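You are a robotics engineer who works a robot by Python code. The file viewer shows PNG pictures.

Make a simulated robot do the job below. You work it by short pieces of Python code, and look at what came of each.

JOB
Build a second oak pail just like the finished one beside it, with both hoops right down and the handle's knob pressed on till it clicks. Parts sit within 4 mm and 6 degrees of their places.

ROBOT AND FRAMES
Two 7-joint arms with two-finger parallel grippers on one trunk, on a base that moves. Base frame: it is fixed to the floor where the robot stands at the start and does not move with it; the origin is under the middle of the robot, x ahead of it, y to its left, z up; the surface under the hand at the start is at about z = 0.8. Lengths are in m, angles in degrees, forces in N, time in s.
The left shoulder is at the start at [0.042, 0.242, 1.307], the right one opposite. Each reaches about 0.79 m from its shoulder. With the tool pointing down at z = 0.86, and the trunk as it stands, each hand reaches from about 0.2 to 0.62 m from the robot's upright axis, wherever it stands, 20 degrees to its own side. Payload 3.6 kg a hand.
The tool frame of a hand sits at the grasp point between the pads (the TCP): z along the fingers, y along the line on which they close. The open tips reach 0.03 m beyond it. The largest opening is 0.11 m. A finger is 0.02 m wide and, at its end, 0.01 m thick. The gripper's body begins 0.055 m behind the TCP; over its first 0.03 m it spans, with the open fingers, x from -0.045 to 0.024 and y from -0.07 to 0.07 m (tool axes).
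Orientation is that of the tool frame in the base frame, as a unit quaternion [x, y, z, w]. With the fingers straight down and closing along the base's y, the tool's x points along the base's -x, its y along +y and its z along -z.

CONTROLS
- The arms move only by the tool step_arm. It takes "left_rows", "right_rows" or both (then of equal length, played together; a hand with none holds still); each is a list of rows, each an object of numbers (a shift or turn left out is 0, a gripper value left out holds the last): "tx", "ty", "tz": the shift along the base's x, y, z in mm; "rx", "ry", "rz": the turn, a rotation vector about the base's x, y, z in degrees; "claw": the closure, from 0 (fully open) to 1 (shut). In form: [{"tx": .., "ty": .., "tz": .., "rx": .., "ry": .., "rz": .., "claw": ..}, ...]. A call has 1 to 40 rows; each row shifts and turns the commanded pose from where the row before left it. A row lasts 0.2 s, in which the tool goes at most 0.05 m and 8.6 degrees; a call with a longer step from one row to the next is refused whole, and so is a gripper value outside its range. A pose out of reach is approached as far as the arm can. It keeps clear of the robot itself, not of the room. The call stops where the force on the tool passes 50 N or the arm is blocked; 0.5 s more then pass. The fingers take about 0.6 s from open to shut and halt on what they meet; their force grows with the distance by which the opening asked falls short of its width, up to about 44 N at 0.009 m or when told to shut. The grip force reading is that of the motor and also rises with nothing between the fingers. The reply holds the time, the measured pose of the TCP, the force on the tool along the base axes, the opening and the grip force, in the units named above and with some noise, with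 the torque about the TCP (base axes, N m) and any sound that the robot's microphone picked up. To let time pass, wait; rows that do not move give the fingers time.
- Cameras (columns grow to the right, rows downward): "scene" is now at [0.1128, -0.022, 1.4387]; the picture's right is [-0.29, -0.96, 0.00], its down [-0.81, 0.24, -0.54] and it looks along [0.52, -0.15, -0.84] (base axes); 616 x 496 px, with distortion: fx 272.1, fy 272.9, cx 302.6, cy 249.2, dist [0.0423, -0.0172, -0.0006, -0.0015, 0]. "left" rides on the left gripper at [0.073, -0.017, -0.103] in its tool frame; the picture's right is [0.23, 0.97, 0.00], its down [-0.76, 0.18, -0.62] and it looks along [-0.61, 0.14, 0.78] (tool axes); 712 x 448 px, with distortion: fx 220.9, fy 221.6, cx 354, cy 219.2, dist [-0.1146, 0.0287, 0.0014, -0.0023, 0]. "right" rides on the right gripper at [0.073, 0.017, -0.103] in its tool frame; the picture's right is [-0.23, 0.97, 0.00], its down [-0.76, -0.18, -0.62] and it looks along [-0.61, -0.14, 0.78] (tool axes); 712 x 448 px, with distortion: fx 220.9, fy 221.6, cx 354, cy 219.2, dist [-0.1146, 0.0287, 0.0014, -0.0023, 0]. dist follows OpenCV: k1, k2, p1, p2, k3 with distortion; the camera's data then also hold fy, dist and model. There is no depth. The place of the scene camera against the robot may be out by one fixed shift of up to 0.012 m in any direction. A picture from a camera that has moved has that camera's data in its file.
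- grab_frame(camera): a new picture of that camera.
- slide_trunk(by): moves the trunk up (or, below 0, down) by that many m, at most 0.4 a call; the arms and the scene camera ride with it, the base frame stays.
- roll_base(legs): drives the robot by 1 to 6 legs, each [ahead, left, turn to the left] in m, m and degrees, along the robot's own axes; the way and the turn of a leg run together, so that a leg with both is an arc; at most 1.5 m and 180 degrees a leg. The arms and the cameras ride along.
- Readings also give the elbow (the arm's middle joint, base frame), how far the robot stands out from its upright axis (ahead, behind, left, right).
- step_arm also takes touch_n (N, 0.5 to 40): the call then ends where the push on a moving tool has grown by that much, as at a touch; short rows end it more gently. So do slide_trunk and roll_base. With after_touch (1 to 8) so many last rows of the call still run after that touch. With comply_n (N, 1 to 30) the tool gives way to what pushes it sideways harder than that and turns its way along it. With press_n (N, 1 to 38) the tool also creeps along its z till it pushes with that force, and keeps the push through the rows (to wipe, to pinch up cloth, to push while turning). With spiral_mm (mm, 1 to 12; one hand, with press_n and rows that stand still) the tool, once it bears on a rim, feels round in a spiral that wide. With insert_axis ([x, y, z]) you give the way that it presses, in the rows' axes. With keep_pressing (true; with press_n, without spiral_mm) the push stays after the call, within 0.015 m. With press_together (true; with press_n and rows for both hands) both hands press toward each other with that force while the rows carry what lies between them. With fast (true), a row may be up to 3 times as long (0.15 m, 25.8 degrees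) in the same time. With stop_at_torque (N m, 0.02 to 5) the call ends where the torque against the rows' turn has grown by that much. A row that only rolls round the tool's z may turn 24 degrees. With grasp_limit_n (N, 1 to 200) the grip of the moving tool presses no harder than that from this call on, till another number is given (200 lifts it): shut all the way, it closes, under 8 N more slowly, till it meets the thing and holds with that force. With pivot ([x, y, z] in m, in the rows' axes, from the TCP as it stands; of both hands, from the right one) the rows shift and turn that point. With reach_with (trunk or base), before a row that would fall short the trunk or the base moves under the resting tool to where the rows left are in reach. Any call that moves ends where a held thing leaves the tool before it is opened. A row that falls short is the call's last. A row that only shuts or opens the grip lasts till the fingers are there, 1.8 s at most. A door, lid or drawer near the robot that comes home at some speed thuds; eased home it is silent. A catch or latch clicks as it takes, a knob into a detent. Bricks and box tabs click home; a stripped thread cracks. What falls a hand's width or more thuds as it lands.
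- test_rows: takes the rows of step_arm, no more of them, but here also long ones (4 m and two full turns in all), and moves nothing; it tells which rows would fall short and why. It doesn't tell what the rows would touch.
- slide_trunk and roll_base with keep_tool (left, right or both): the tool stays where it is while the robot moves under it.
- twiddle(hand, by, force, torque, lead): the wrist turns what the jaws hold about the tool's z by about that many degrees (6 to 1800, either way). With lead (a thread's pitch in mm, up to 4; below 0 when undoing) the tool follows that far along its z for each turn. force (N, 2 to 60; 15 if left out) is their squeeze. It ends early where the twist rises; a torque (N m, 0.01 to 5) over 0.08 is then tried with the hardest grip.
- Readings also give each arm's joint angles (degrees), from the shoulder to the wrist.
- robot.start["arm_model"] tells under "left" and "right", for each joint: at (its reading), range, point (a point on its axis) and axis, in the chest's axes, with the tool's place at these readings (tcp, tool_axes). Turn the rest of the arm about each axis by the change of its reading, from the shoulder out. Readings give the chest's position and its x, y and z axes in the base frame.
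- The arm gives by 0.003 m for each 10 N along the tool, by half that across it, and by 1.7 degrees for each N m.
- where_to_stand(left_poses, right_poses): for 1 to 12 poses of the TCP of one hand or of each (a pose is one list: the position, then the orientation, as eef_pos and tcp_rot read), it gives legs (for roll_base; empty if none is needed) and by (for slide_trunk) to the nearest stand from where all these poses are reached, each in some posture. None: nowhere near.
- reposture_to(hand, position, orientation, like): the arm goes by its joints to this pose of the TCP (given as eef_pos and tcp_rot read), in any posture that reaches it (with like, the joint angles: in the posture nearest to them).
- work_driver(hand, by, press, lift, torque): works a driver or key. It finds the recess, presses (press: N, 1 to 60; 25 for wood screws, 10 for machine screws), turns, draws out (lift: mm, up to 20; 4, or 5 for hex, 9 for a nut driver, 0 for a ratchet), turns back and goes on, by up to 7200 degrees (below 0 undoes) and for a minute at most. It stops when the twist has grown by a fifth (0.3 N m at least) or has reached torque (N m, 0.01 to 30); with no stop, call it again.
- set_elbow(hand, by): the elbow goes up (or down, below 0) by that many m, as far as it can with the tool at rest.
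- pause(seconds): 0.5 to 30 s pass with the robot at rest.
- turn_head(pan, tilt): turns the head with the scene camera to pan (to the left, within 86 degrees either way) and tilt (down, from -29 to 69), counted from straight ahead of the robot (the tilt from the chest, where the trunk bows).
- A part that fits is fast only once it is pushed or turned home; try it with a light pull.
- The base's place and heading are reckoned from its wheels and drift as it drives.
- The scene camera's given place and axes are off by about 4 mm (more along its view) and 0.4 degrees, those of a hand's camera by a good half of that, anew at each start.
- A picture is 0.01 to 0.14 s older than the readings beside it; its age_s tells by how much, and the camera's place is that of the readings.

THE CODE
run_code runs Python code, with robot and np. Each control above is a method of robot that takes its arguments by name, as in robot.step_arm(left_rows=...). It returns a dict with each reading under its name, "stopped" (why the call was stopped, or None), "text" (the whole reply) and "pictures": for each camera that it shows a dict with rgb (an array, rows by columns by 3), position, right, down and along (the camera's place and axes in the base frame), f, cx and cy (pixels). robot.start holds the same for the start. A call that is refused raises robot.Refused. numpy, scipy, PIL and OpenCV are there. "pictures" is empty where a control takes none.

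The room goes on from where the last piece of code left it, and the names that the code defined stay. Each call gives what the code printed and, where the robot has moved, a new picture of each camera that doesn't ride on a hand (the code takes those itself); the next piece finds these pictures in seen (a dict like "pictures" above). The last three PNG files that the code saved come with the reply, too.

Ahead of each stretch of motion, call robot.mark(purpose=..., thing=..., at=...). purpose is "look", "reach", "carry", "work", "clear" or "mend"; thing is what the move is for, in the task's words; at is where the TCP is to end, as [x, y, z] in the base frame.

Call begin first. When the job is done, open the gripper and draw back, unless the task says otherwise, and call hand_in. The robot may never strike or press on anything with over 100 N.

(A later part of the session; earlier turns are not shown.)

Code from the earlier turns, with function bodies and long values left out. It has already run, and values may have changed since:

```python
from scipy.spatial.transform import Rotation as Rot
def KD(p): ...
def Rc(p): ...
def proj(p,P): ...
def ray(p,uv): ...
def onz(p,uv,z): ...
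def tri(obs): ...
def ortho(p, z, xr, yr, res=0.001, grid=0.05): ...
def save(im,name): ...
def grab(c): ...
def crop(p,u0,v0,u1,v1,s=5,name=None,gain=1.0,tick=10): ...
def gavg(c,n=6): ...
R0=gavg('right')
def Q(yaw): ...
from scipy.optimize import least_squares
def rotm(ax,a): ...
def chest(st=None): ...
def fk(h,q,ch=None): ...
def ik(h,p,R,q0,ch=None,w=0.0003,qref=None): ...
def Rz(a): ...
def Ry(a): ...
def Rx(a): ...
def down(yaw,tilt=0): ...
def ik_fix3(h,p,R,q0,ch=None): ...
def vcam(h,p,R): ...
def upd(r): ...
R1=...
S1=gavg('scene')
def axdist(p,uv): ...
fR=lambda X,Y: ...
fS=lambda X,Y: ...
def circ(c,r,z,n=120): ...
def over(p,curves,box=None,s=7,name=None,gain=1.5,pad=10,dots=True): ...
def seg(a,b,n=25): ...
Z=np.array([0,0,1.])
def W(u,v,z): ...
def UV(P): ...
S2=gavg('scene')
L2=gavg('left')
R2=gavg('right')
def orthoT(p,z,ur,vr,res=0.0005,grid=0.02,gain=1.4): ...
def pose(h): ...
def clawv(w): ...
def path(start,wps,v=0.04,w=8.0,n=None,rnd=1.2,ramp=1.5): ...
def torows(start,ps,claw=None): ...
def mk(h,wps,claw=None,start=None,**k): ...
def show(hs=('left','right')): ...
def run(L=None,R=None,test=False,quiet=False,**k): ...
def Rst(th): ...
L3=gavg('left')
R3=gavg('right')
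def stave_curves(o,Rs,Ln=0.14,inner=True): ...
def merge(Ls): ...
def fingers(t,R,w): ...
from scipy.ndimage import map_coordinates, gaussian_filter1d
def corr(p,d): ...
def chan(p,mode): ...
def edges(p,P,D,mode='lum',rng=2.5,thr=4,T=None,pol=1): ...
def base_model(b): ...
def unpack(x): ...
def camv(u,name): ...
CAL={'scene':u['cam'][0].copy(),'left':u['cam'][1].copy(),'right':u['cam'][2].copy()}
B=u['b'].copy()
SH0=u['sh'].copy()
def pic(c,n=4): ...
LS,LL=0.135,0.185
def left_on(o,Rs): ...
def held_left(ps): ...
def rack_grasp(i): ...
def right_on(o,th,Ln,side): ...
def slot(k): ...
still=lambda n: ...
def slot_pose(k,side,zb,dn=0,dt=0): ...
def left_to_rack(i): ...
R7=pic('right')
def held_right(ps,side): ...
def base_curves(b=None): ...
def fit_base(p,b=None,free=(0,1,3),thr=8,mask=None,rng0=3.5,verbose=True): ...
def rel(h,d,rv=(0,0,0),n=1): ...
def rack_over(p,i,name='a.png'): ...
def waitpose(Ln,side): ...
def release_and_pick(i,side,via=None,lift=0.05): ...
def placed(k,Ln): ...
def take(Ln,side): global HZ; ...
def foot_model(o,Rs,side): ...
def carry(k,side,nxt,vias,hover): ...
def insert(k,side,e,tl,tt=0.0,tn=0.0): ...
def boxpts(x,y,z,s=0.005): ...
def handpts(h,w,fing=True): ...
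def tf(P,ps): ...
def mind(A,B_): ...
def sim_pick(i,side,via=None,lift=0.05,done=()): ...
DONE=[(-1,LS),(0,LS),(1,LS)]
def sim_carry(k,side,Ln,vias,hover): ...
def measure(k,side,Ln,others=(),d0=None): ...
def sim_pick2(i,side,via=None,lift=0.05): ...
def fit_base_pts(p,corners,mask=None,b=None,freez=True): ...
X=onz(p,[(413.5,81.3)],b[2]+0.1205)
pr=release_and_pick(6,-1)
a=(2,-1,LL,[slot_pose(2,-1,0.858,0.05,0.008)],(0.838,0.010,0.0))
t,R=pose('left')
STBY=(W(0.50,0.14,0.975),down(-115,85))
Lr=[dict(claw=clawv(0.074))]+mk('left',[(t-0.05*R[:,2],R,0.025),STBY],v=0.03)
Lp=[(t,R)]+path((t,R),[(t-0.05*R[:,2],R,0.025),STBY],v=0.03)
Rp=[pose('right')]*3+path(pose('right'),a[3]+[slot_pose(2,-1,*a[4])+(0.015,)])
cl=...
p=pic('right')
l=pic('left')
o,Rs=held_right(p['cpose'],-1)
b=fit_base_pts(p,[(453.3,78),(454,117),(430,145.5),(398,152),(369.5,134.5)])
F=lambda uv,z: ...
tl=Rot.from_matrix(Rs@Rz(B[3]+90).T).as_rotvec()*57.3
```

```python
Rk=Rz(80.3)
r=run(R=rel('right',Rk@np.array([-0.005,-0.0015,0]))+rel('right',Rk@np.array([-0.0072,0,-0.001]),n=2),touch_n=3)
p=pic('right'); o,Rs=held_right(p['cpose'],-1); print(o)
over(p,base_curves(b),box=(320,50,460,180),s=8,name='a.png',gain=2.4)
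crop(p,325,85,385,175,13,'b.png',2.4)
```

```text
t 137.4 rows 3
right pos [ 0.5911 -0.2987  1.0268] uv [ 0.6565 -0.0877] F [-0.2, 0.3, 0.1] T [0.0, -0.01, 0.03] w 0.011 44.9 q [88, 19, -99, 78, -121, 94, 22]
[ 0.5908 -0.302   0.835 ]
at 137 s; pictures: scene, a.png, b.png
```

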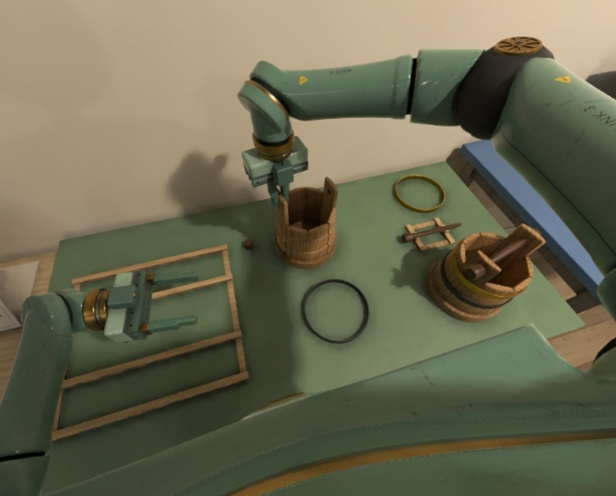

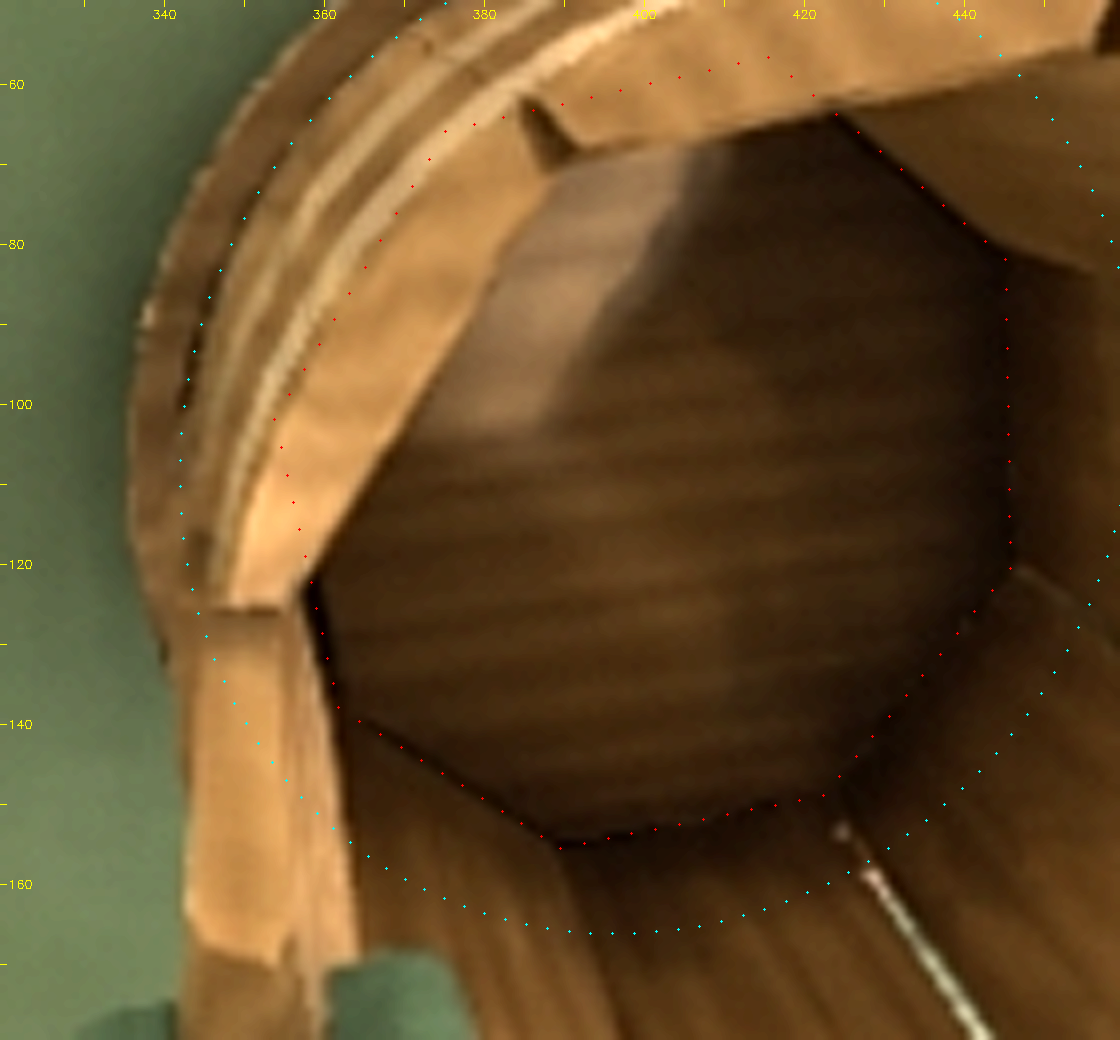

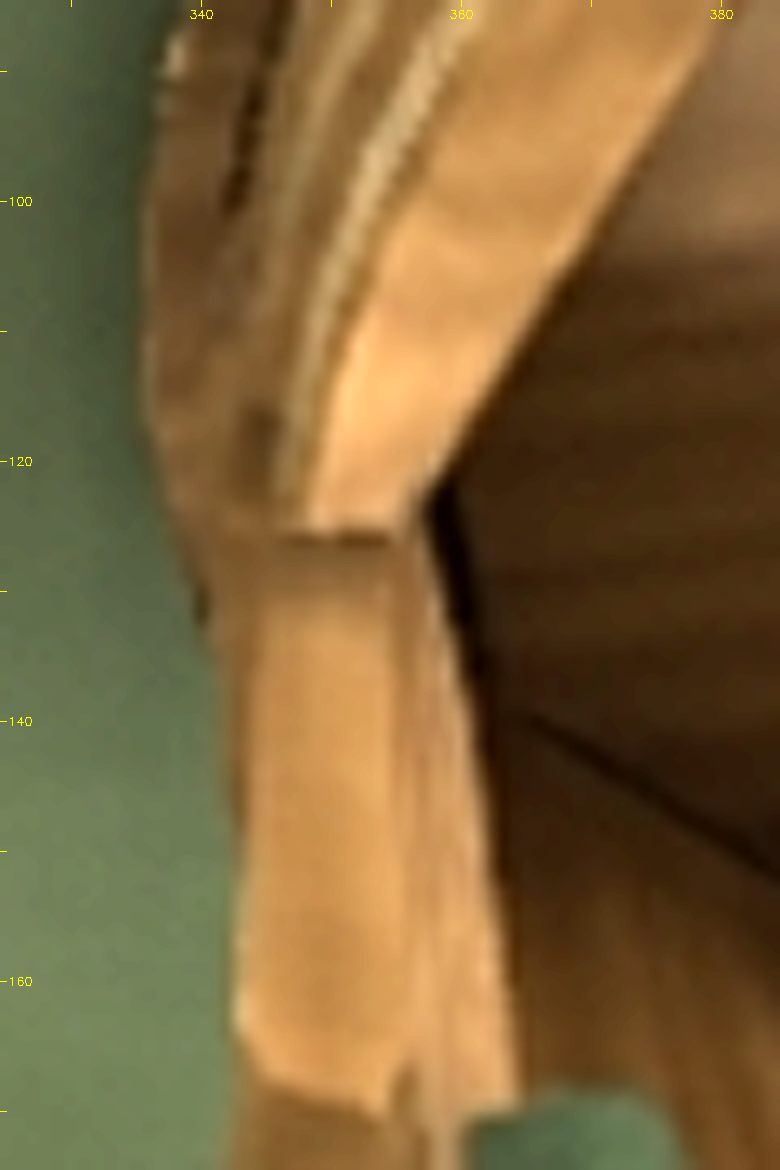

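```python
b=fit_base_pts(p,[(445.5,81.3),(446,120.7),(423.5,149),(389.5,155.3),(362.3,138.3)],b=b)
X=F([(341.5,101.8),(352.6,103.5)],o[2]); print(X)
e=np.r_[(X[:,:2]-[[0.0712,-0.0288],[0.059,-0.0238]]).mean(0),o[2]]; print(e)
assert np.abs(e[:2]).max()<0.002
e[1]*=0.5
p,s=insert(2,-1,e,np.zeros(3))
crop(p,320,45,480,195,7,'a.png',2.0)
l=pic('left'); crop(l,400,0,600,230,5,'c.png',1.6)
```

```text
[ 0.58   -0.3586  0.8259 -9.9     0.0581  0.0773  0.0032] 0 [ 0.3  0.2  0.4 -0.2 -0.7  0.1  0.2  0.4 -0.6 -0.3 -0.5]
[[ 0.0727 -0.029   0.835 ]
 [ 0.0598 -0.0239  0.835 ]]
[ 0.0012 -0.0001  0.835 ]
STOP: stopped in row 9 (right hand): the force on the tool changed by as much as was asked; the commanded pose now lies on the row's line, as far along as the tool got {'stopped in row 9 (right hand)': "the force on the tool changed by as much as was asked; the commanded pose now lies on the row's line, as far along as the tool got"}
t 139.7 rows 9
right pos [ 0.5903 -0.2988  1.0061] uv [ 0.6557 -0.088 ] F [-0.5, -0.8, 2.7] T [-0.01, 0.07, 0.0] w 0.011 44.0 q [86, 18, -100, 76, -121, 92, 22]
foot z 0.8139557592063436
at 140 s; pictures: scene, b.png, a.png, c.png
```

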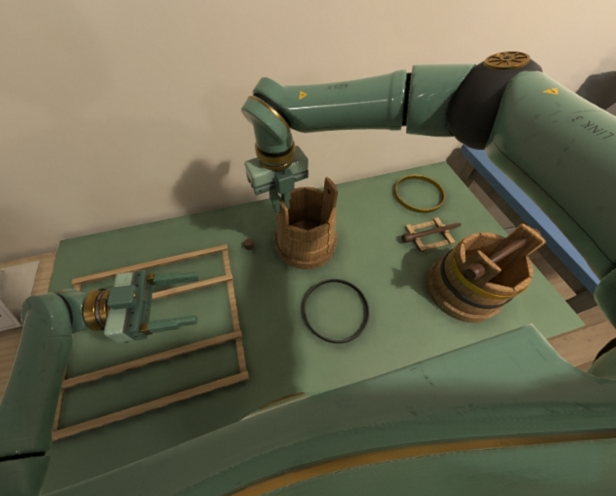

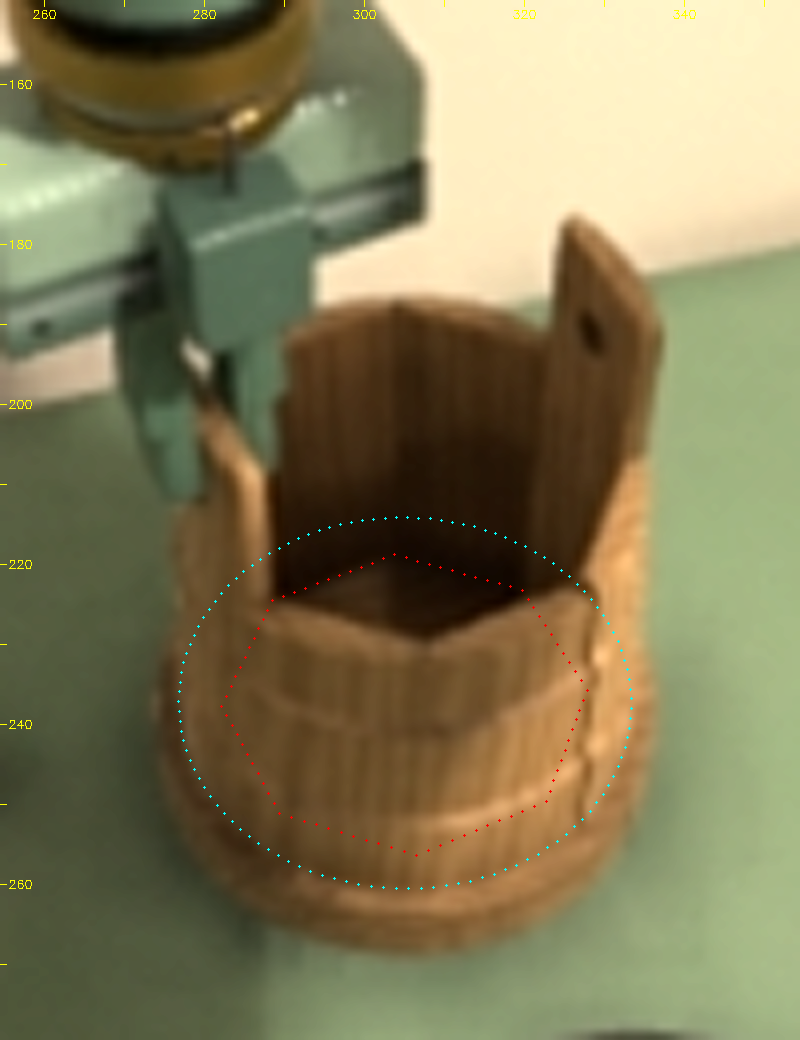

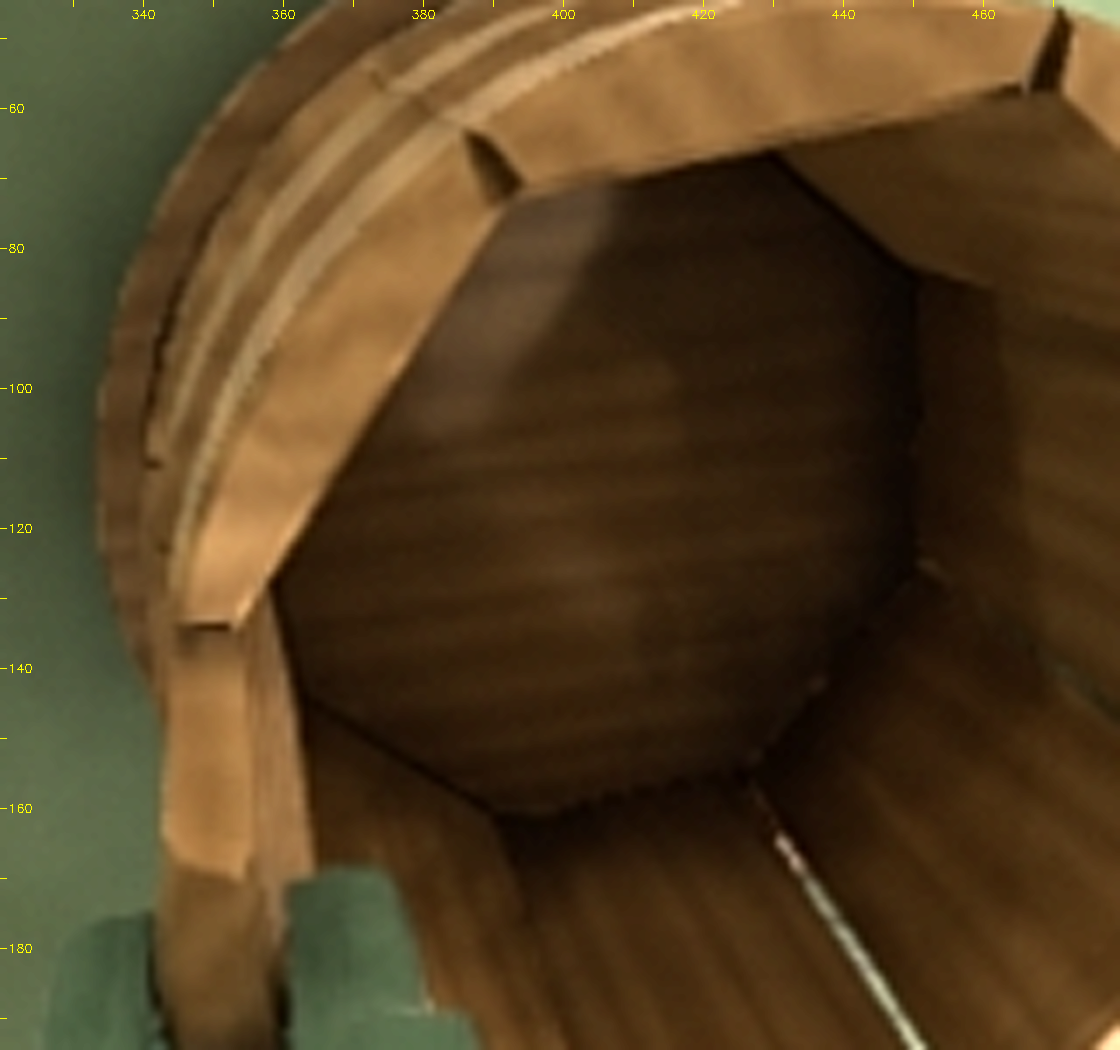

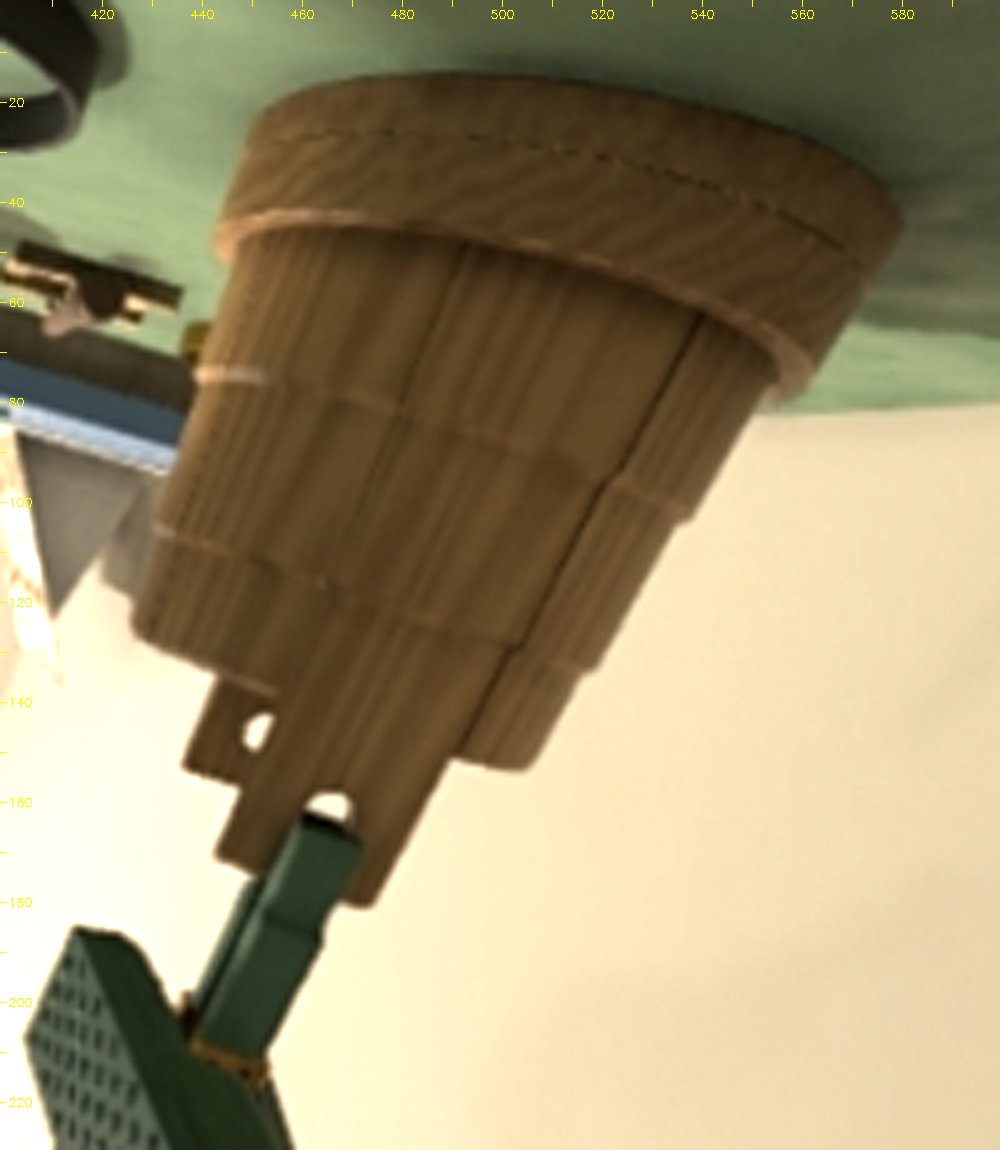

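```python
DONE.append((2,LL))
def hoop_sil(p,c,Ri,Ro,h,Rm=np.eye(3),N=72,flag=None):
    a=np.linspace(0,2*np.pi,N,endpoint=False); n=np.c_[np.cos(a),np.sin(a),0*a]@Rm.T; t=np.c_[-np.sin(a),np.cos(a),0*a]@Rm.T; z=Rm[:,2]
    if flag is None: flag=((p['position']-(c+Ro*n))*n).sum(1)>0
    Po=c+Ro*n+np.outer(np.where(flag,0,h),z); Pi=c+Ri*n+np.outer(np.where(flag,h,0),z)
    return np.vstack([Po,Pi]),np.vstack([n,-n]),np.vstack([t,t]),flag
def fit_hoop(ps,x0,mode='g',thr=8):
    x=np.array(x0,float)*1000; x=np.r_[x,np.zeros(3*len(ps))]
    for rng in (4,2,1.3):
        E=[]
        for j,p in enumerate(ps):
            y=x/1000; P,D,T,fl=hoop_sil(p,y[:3]+y[6+3*j:9+3*j],*y[3:6]); E.append(edges(p,P,D,mode,rng=rng,thr=thr,T=T)+(fl,))
        def f(x):
            y=x/1000; return np.concatenate([((proj(p,hoop_sil(p,y[:3]+y[6+3*j:9+3*j],*y[3:6],flag=fl)[0][i])-q)*n).sum(1) for j,(p,(i,q,n,fl)) in enumerate(zip(ps,E))]+[x[6:]*0.25])
        s=least_squares(f,x,loss='cauchy',f_scale=0.5); x=s.x
    print(np.round(x,1),[len(e[0]) for e in E],np.median(abs(s.fun))); return x/1000
_chan=chan
def chan(p,mode):
    I=p['rgb'].astype(float)
    if mode=='b': return I[...,2]
    if mode=='gr': return I[...,1]-I[...,0]
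    if mode=='br': return I[...,2]-0.7*I[...,0]
    return _chan(p,mode)
cR3,cS2,cL2,cL3,cR2=corr(R3,CAL['right']),corr(S2,CAL['scene']),corr(L2,CAL['left']),corr(L3,CAL['left']),corr(R2,CAL['right'])
HB=fit_hoop([cR3,cS2,cL2,cL3,cR2,R7],[0.381,-0.302,0.80,0.074,0.078,0.014])
def st0(p,c):
    q=corr(p,CAL[c]); R=Rz(SH0[2]); q['position']=R@q['position']+np.r_[SH0[:2]/1000,0]; q['right'],q['down'],q['along']=Rc(q)@R.T; return q
cR0,cR1,cS1=st0(R0,'right'),st0(R1,'right'),st0(S1,'scene')
HY=fit_hoop([cR0,cR1,cS1,cS2],[0.522,-0.755,0.80,0.071,0.075,0.014],mode='br')
def hoop_curves(c,Ri,Ro,h,Rm=np.eye(3)): return [c+circ((0,0),r_,z_,90)@Rm.T for r_,z_ in ((Ri,h),(Ro,h),(Ri,0),(Ro,0))]
over(cR3,hoop_curves(HB[:3]+HB[6:9],*HB[3:6]),s=9,name='a.png')
over(cL3,hoop_curves(HB[:3]+HB[15:18],*HB[3:6]),box=(0,20,140,190),s=7,name='b.png',gain=2)
over(cR0,hoop_curves(HY[:3]+HY[6:9],*HY[3:6]),s=11,name='c.png')
```

```text
[ 375.  -301.4  798.8   75.3   78.3   13.7    6.3    1.8   -0.9   -1.2   -3.6   -0.7   -1.2   -0.2    6.2    5.     0.2   -1.1    2.1   -0.7    0.8   -0.6
    0.5    2.1] [69, 100, 42, 25, 107, 137] 0.2017353504424039
[ 516.8 -755.9  806.8   69.7   75.3   10.9   -0.9   -0.3    1.8    1.2   -0.2    0.5   -0.7    0.3   -1.4    0.5    0.2   -0.6] [139, 52, 137, 140] 0.20691344158391423
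at 140 s; pictures: a.png, b.png, c.png
```

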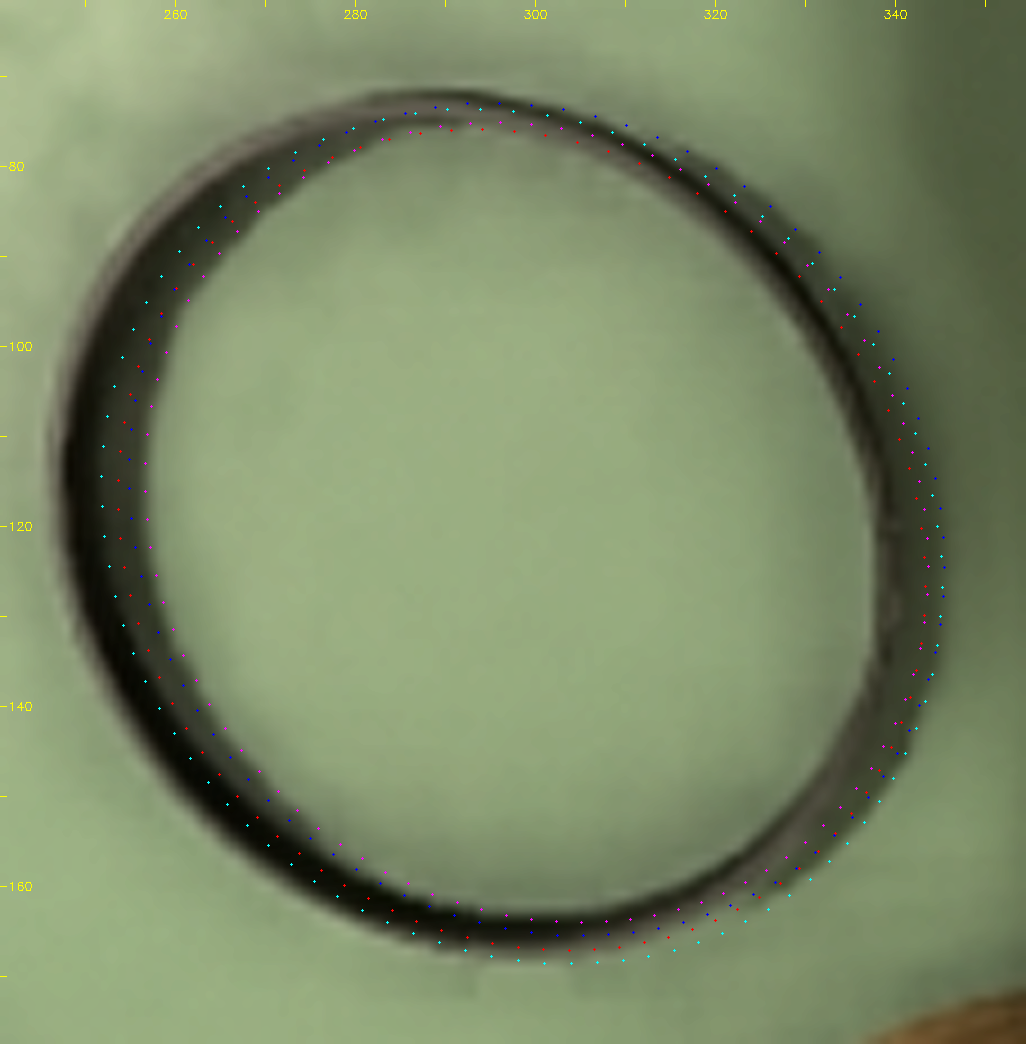

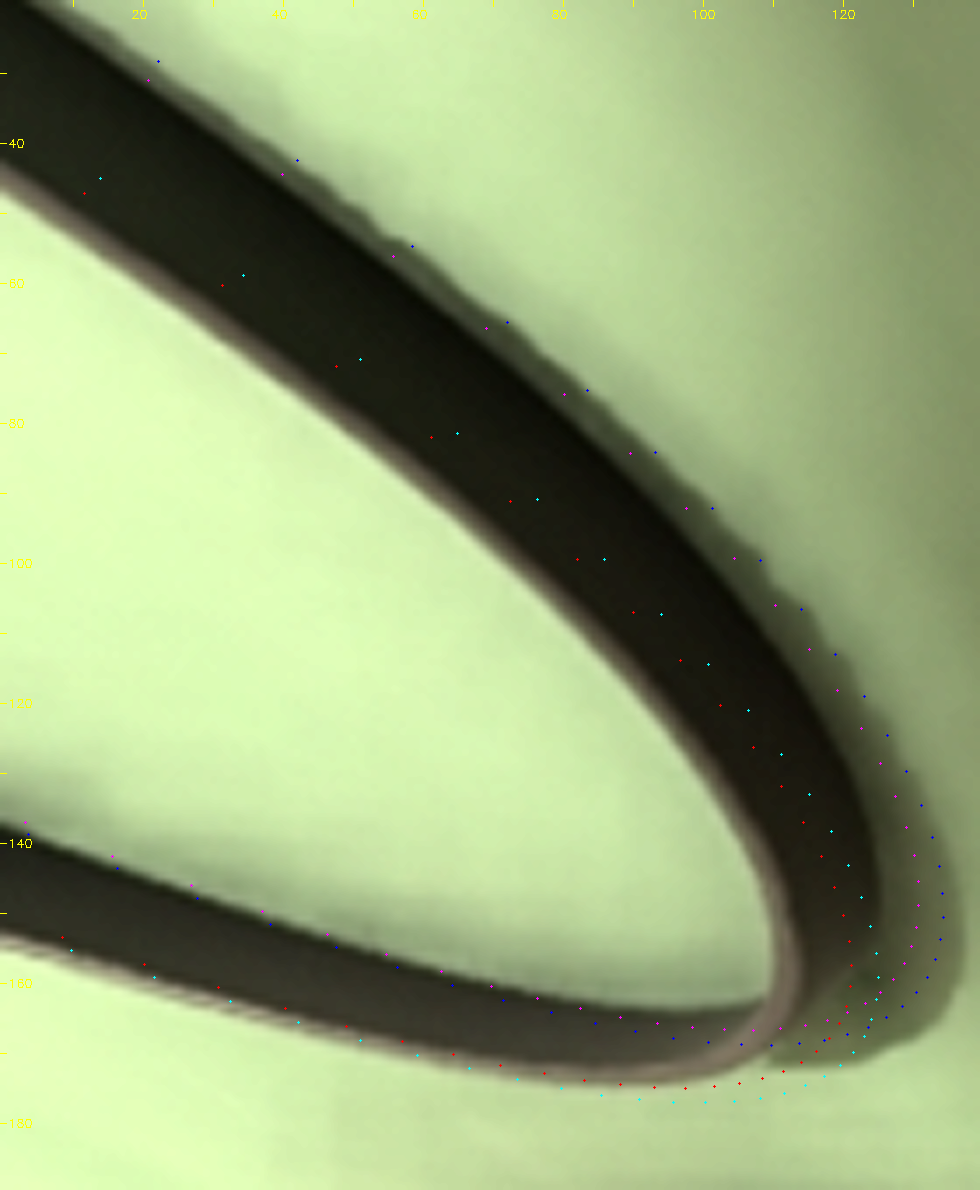

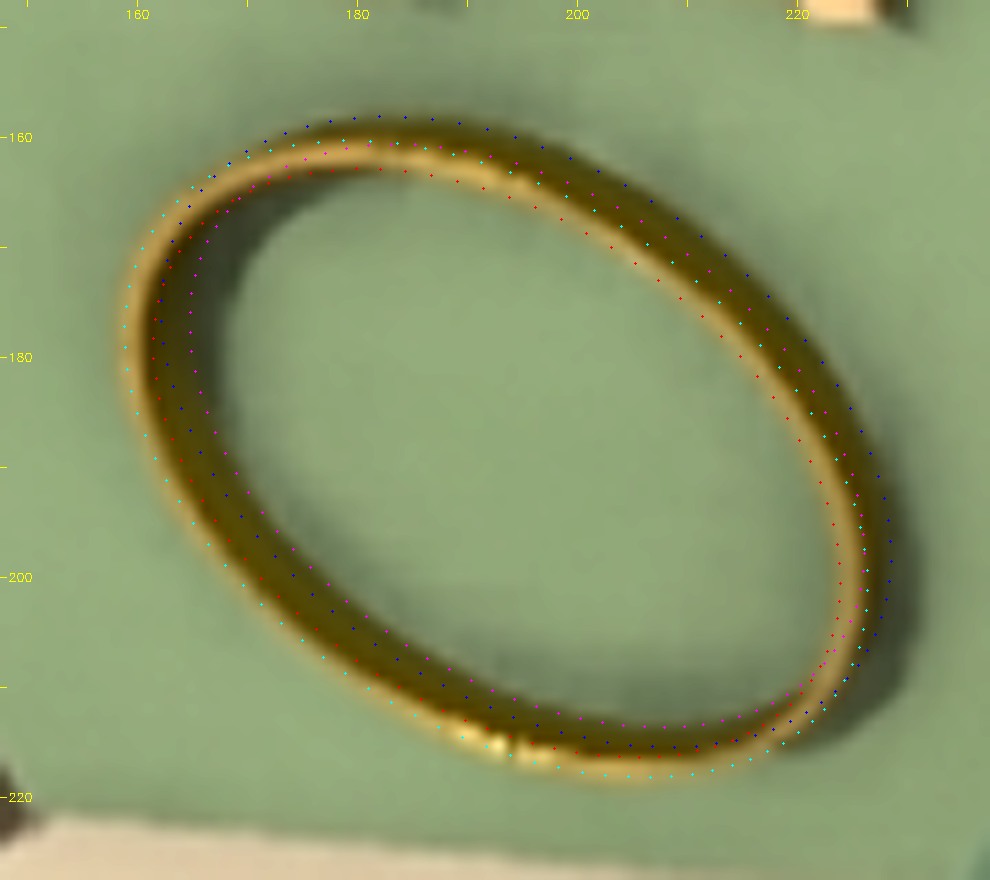

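```python
def ridge(p,P,T,I,rng,thr):
    a=proj(p,P); t=proj(p,P+T*1e-3)-a; n=np.c_[-t[:,1],t[:,0]]; n/=np.linalg.norm(n,axis=1,keepdims=True)+1e-12
    s=np.arange(-rng,rng+.01,0.1); X=a[:,None,:]+s[None,:,None]*n[:,None,:]
    v=gaussian_filter1d(map_coordinates(I,[X[...,1],X[...,0]],order=3,mode='nearest'),5,axis=1); j=v.argmax(1); H,W_=I.shape
    ok=(v.max(1)>thr)&(abs(s[j])<rng-.2)&(a[:,0]>3)&(a[:,1]>3)&(a[:,0]<W_-4)&(a[:,1]<H-4)
    return np.where(ok)[0],(a+s[j][:,None]*n)[ok],n[ok]
def rimpts(c,r,rv=(0,0),N=90):
    a=np.linspace(0,2*np.pi,N,endpoint=False); Rm=Rot.from_rotvec(np.radians([rv[0],rv[1],0])).as_matrix()
    return np.array(c)+r*np.c_[np.cos(a),np.sin(a),0*a]@Rm.T,np.c_[-np.sin(a),np.cos(a),0*a]@Rm.T
def fit_rim(ps,x0,imf,thr):
    x=np.r_[np.array(x0)*1000,np.zeros(3*len(ps))]
    for rng in (9,4,2):
        E=[ridge(p,*rimpts((x[:3]+x[4+3*j:7+3*j])/1000,x[3]/1000),imf(p),rng,thr) for j,p in enumerate(ps)]
        f=lambda x:np.concatenate([((proj(p,rimpts((x[:3]+x[4+3*j:7+3*j])/1000,x[3]/1000)[0][i])-q)*n).sum(1) for j,(p,(i,q,n)) in enumerate(zip(ps,E))]+[x[4:]*0.7])
        s=least_squares(f,x,loss='soft_l1',f_scale=0.7); x=s.x
    print(np.round(x,1),[len(e[0]) for e in E],np.median(abs(s.fun))); return x/1000
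rg=lambda p:p['rgb'][...,0].astype(float)-p['rgb'][...,1]
HB=fit_rim([cR3,cL2,cL3,cR2,R7],[0.375,-0.303,0.815,0.076],rg,2)
HY=fit_rim([cR0,cR1,cS1,cS2],[0.517,-0.756,0.815,0.0725],rg,12)
over(cR3,hoop_curves(HB[:3]+HB[4:7]-0.014*Z,HB[3]-.0015,HB[3]+.0015,0.014),s=9,name='a.png')
over(cL3,hoop_curves(HB[:3]+HB[10:13]-0.014*Z,HB[3]-.0015,HB[3]+.0015,0.014),box=(0,20,140,190),s=7,name='b.png',gain=2)
```

```text
[ 374.2 -304.   813.4   76.4   -0.4    0.6   -0.1   -0.8   -0.3    0.1   -0.4   -0.6   -0.1    3.6   -0.     0.5    0.5    0.3   -0.3] [14, 11, 32, 32, 2] 0.22758049017644072
[ 517.6 -757.5  814.7   72.9   -1.4   -0.5    2.     1.    -0.2    0.4   -0.4    0.3   -1.1    0.5    0.3   -0.6] [81, 39, 73, 70] 0.1047113649490108
at 140 s; pictures: a.png, b.png
```

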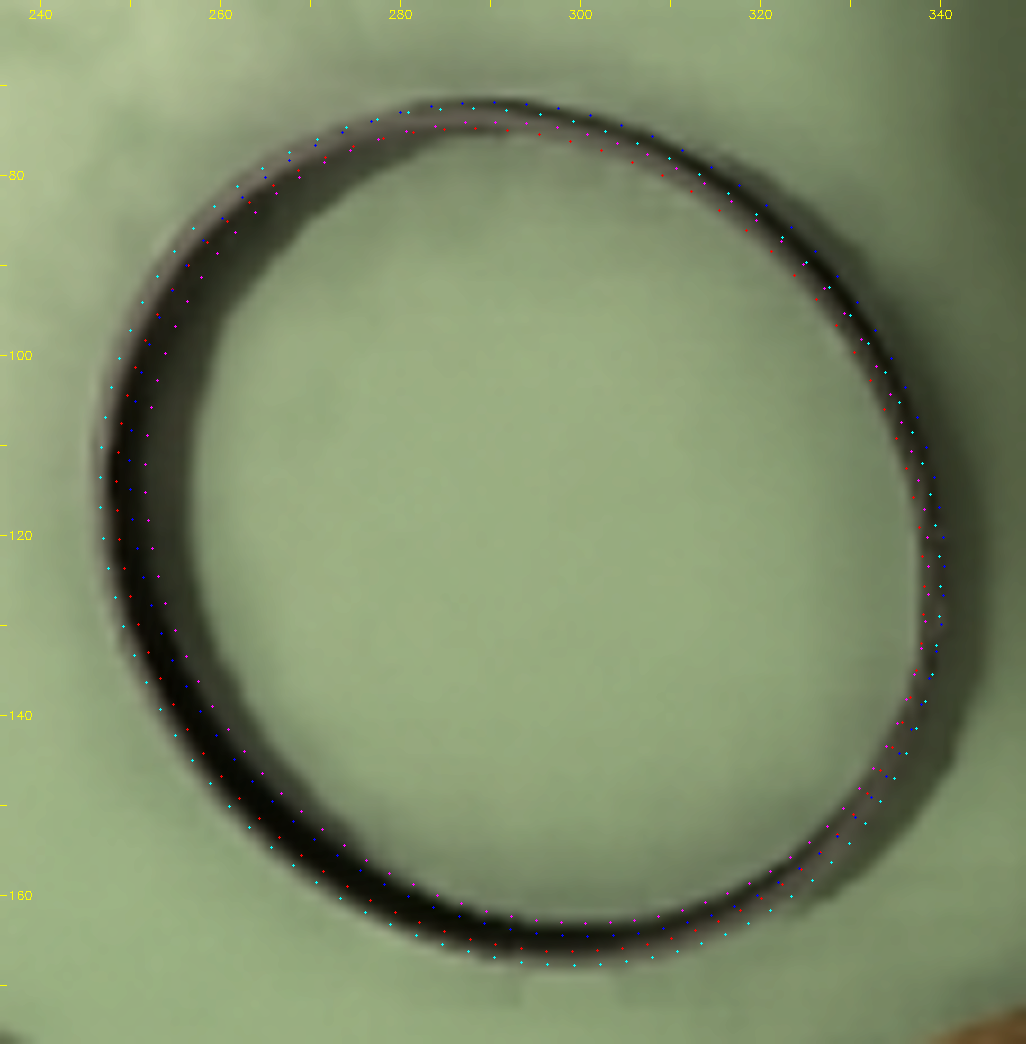

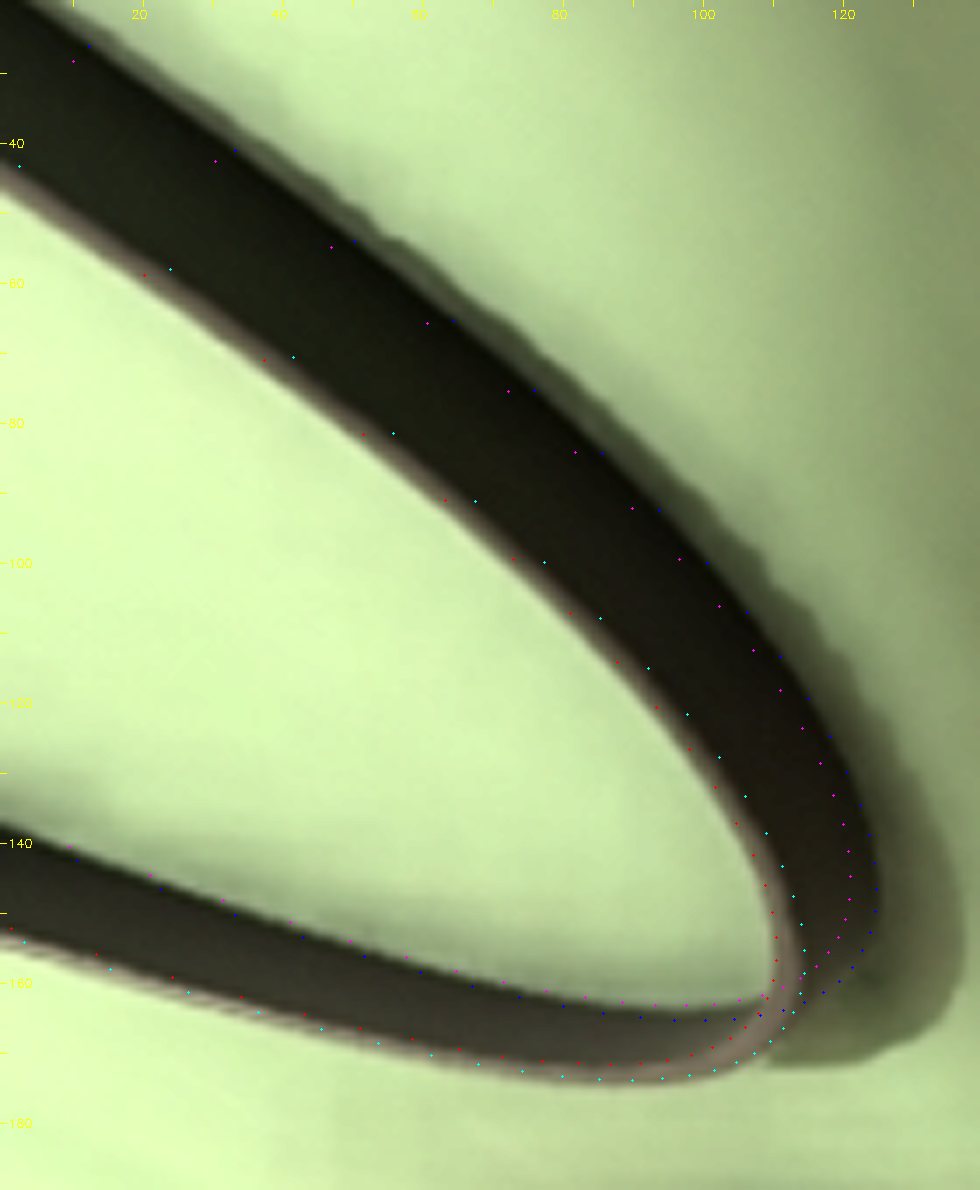

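```python
RB,RY,HH=0.0762,0.0729,0.014
def hoop_grip(c_top,r,th,ov): return np.array(c_top)+r*Rz(th)[:,0]+(0.03-ov)*Z,down(th+90)
gB=hoop_grip([0.374,-0.304,0.8135],RB,95,0.008)
t,R=pose('right')
robot.mark(purpose='reach',thing='black hoop',at=gB[0].tolist())
rows=[dict(claw=clawv(0.035))]+still(1)+mk('right',[(t+0.045*Z,R,0.02),(W(0.54,-0.09,1.03),R),(gB[0]+0.07*Z,gB[1]),(gB[0]+0.025*Z,None,0.025)])
r=run(R=rows)
p=pic('right'); s=pic('scene'); l=pic('left')
over(p,hoop_curves(np.array([0.374,-0.304,0.7995]),RB-.0017,RB+.0017,HH),s=4,name='a.png',pad=40)
ALL=merge([placed(*x) for x in DONE])
over(s,[circ(B,0.07,0.9495),circ(B,0.07,0.9995),circ(B,0.0765,0.8695)],s=9,name='b.png',pad=18)
SP,LP=s,l
over(l,[circ(B,0.07,0.9495),circ(B,0.07,0.9995),circ(B,0.0765,0.8695)],box=(400,0,600,230),s=5,name='c.png')
```

```text
t 143.2 rows 15
right pos [ 0.3659 -0.2264  0.8601] uv [ 0.42   -0.0935] F [0.6, -0.6, -1.1] T [0.0, 0.03, -0.03] w 0.0352 0.2 q [68, 26, -115, 113, -151, 82, 52]
at 143 s; pictures: scene, a.png, b.png, c.png
```

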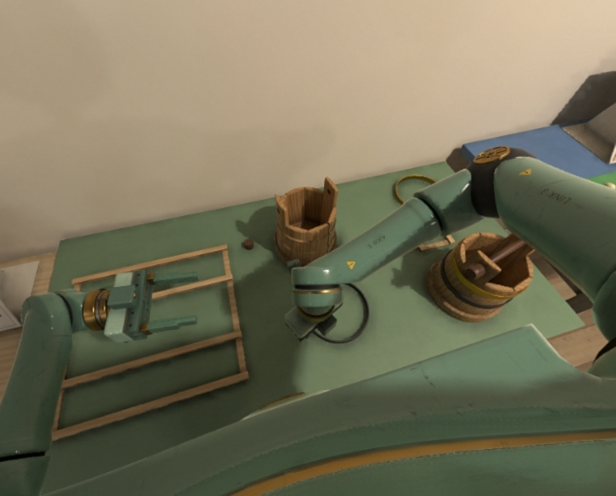

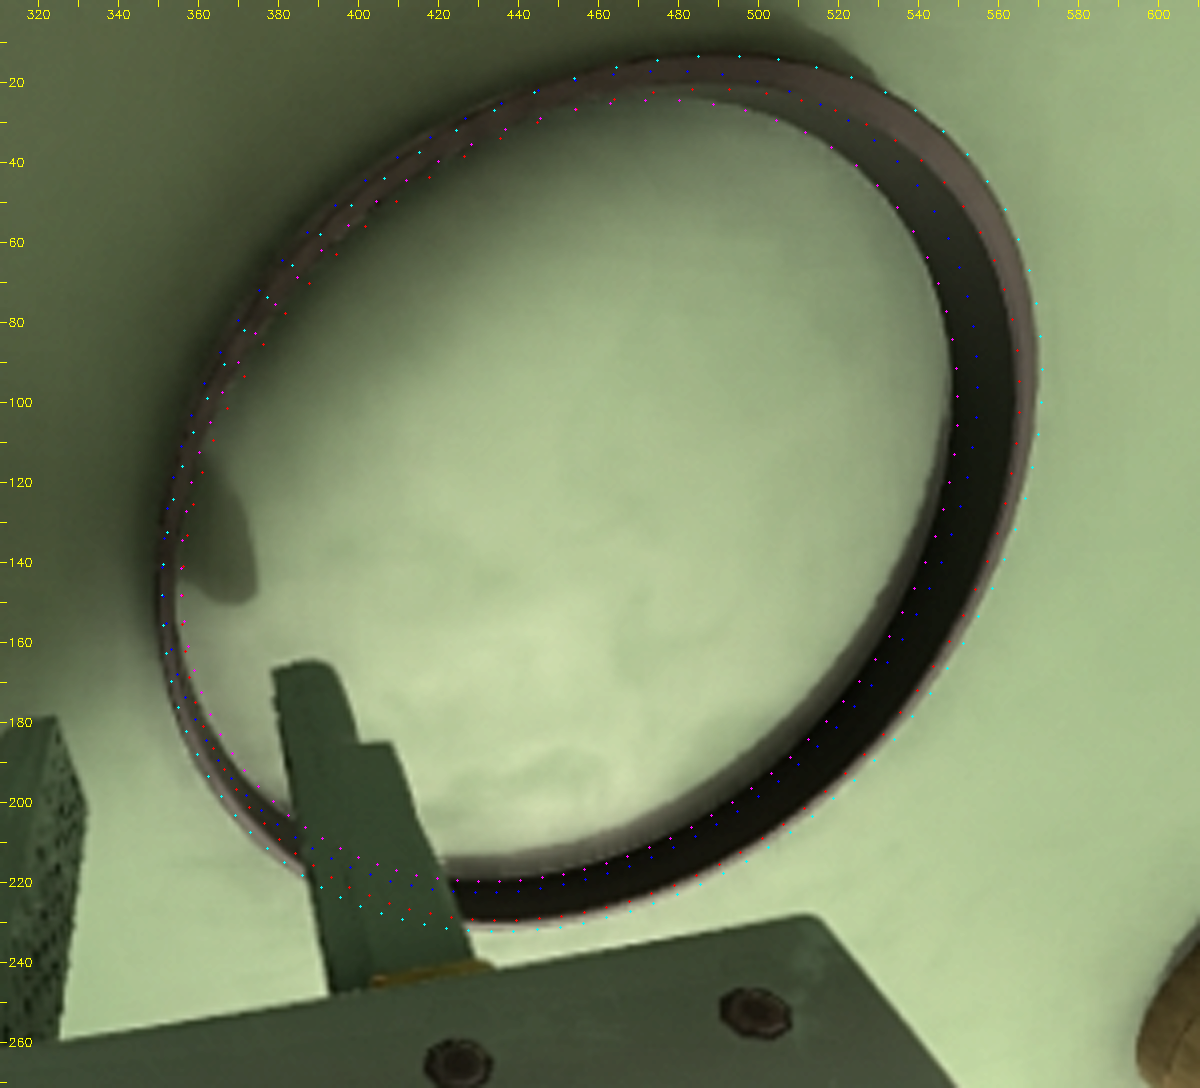

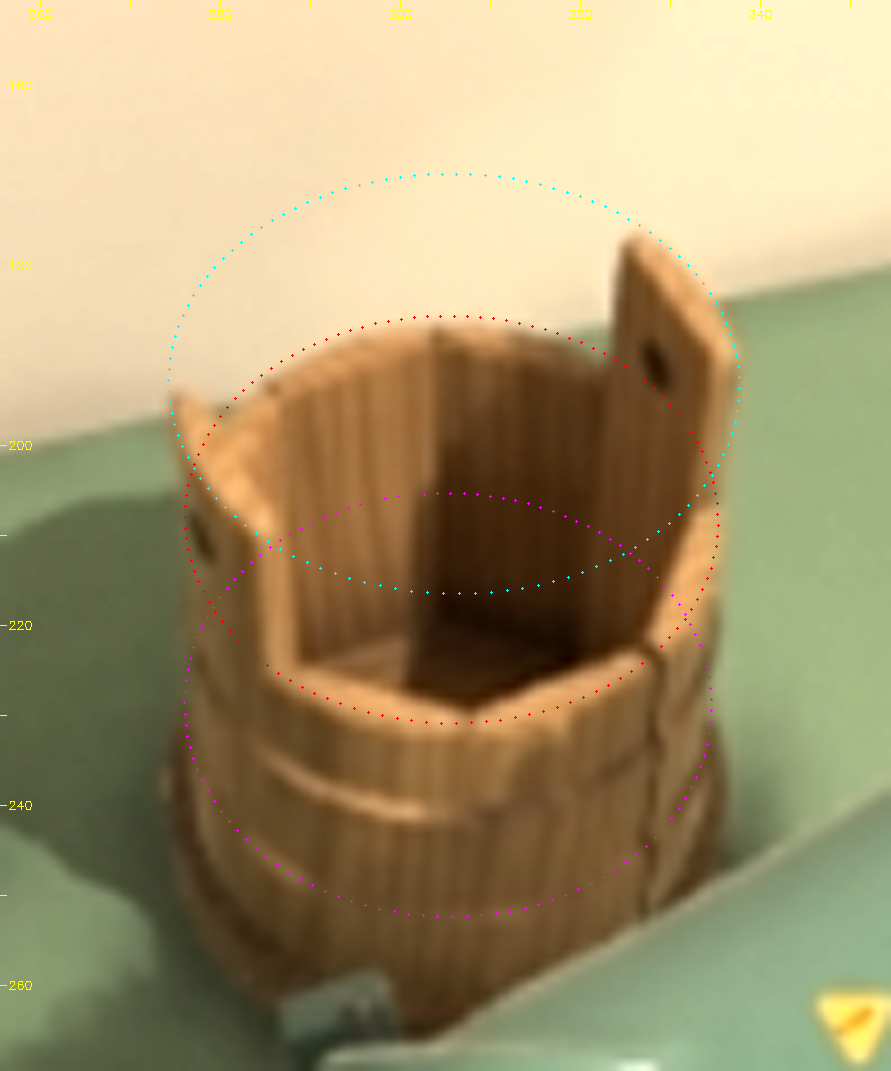

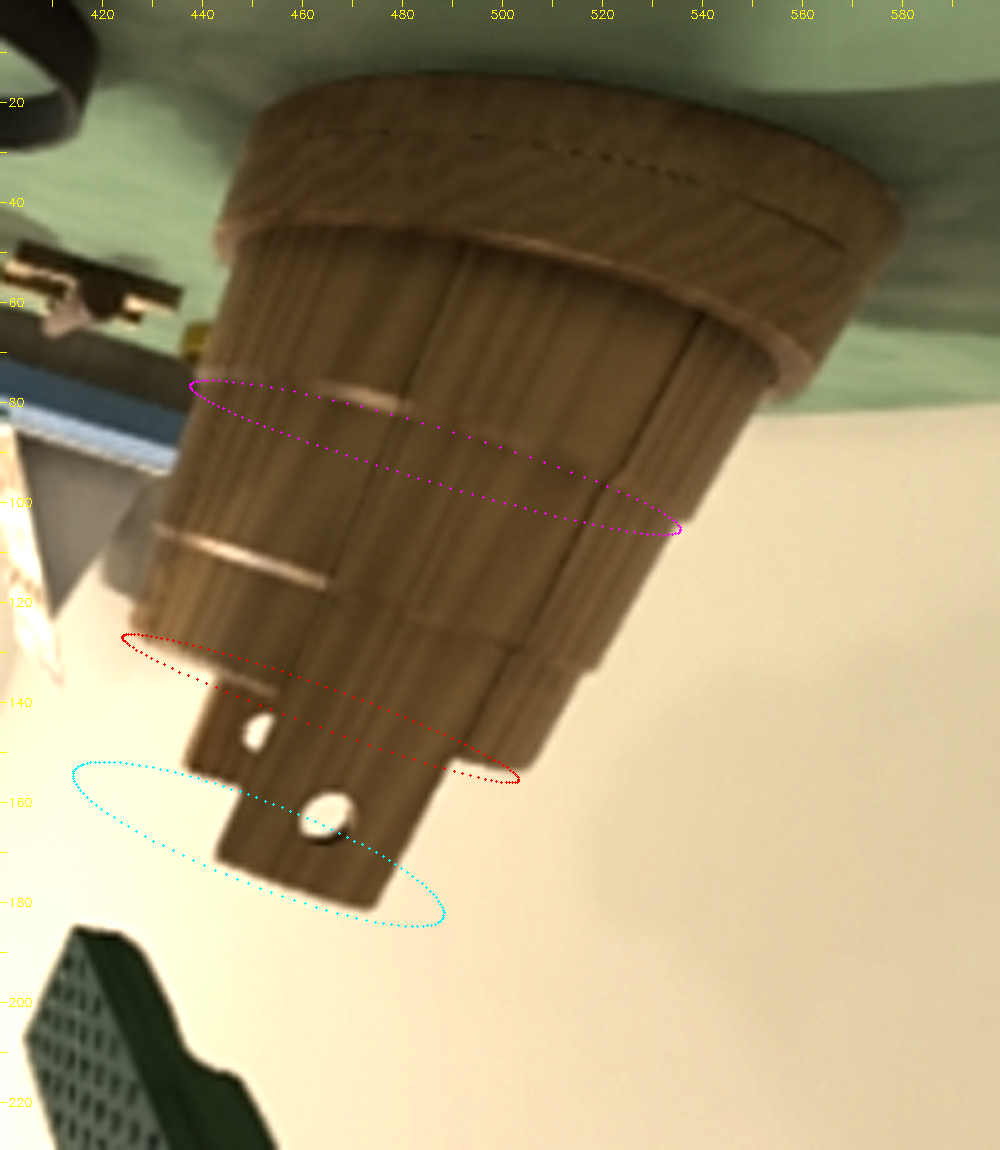

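```python
r=run(R=mk('right',[(gB[0]+np.array([0,0.0005,0]),gB[1])],v=0.012)+still(1)+[dict(claw=1)])
p=pic('right'); print(p['cpose'][0])
def fit_held_hoop(p,r,x0=None,imf=rg,thr=2,rngs=(6,3,2),name='a.png'):
    """hoop rim in the tool frame: pinch point offset (x,y,z mm) and turns (deg) about it"""
    ps=p['cpose']; x=np.array([0,0,22,0,0.]) if x0 is None else np.array(x0,float)
    def fr(x):
        Rm=Rot.from_rotvec(np.radians([x[3],x[4],0])).as_matrix(); return x[:3]/1000+Rm@np.array([0,r,0]),Rm
    def mod(x):
        c,Rm=fr(x); P,T=rimpts(c,r,x[3:5],N=120); return tf(P,ps),T@ps[1].T
    for rng in rngs:
        i,q,n=ridge(p,*mod(x),imf(p),rng,thr)
        s=least_squares(lambda x:((proj(p,mod(x)[0][i])-q)*n).sum(1),x,loss='cauchy',f_scale=0.7); x=s.x
    c,Rm=fr(x); print('held hoop',np.round(x,2),len(i),np.round(np.median(abs(s.fun)),2))
    if name: over(p,hoop_curves(tf(c,ps),r-.0015,r+.0015,HH,ps[1]@Rm),s=4,name=name,pad=25)
    return x,c,Rm
xh,ch,Rh=fit_held_hoop(p,RB)
```

```text
t 144.8 rows 6
right pos [ 0.3669 -0.2294  0.8352] uv [ 0.4219 -0.096 ] F [-0.1, -0.5, 0.1] T [-0.03, 0.02, -0.05] w 0.0031 43.8 q [65, 26, -115, 109, -152, 78, 51]
[ 0.368  -0.2275  0.8353]
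held hoop [ 0.3   0.21 19.18 -0.18  0.3 ] 65 0.26
at 145 s; pictures: scene, a.png
```

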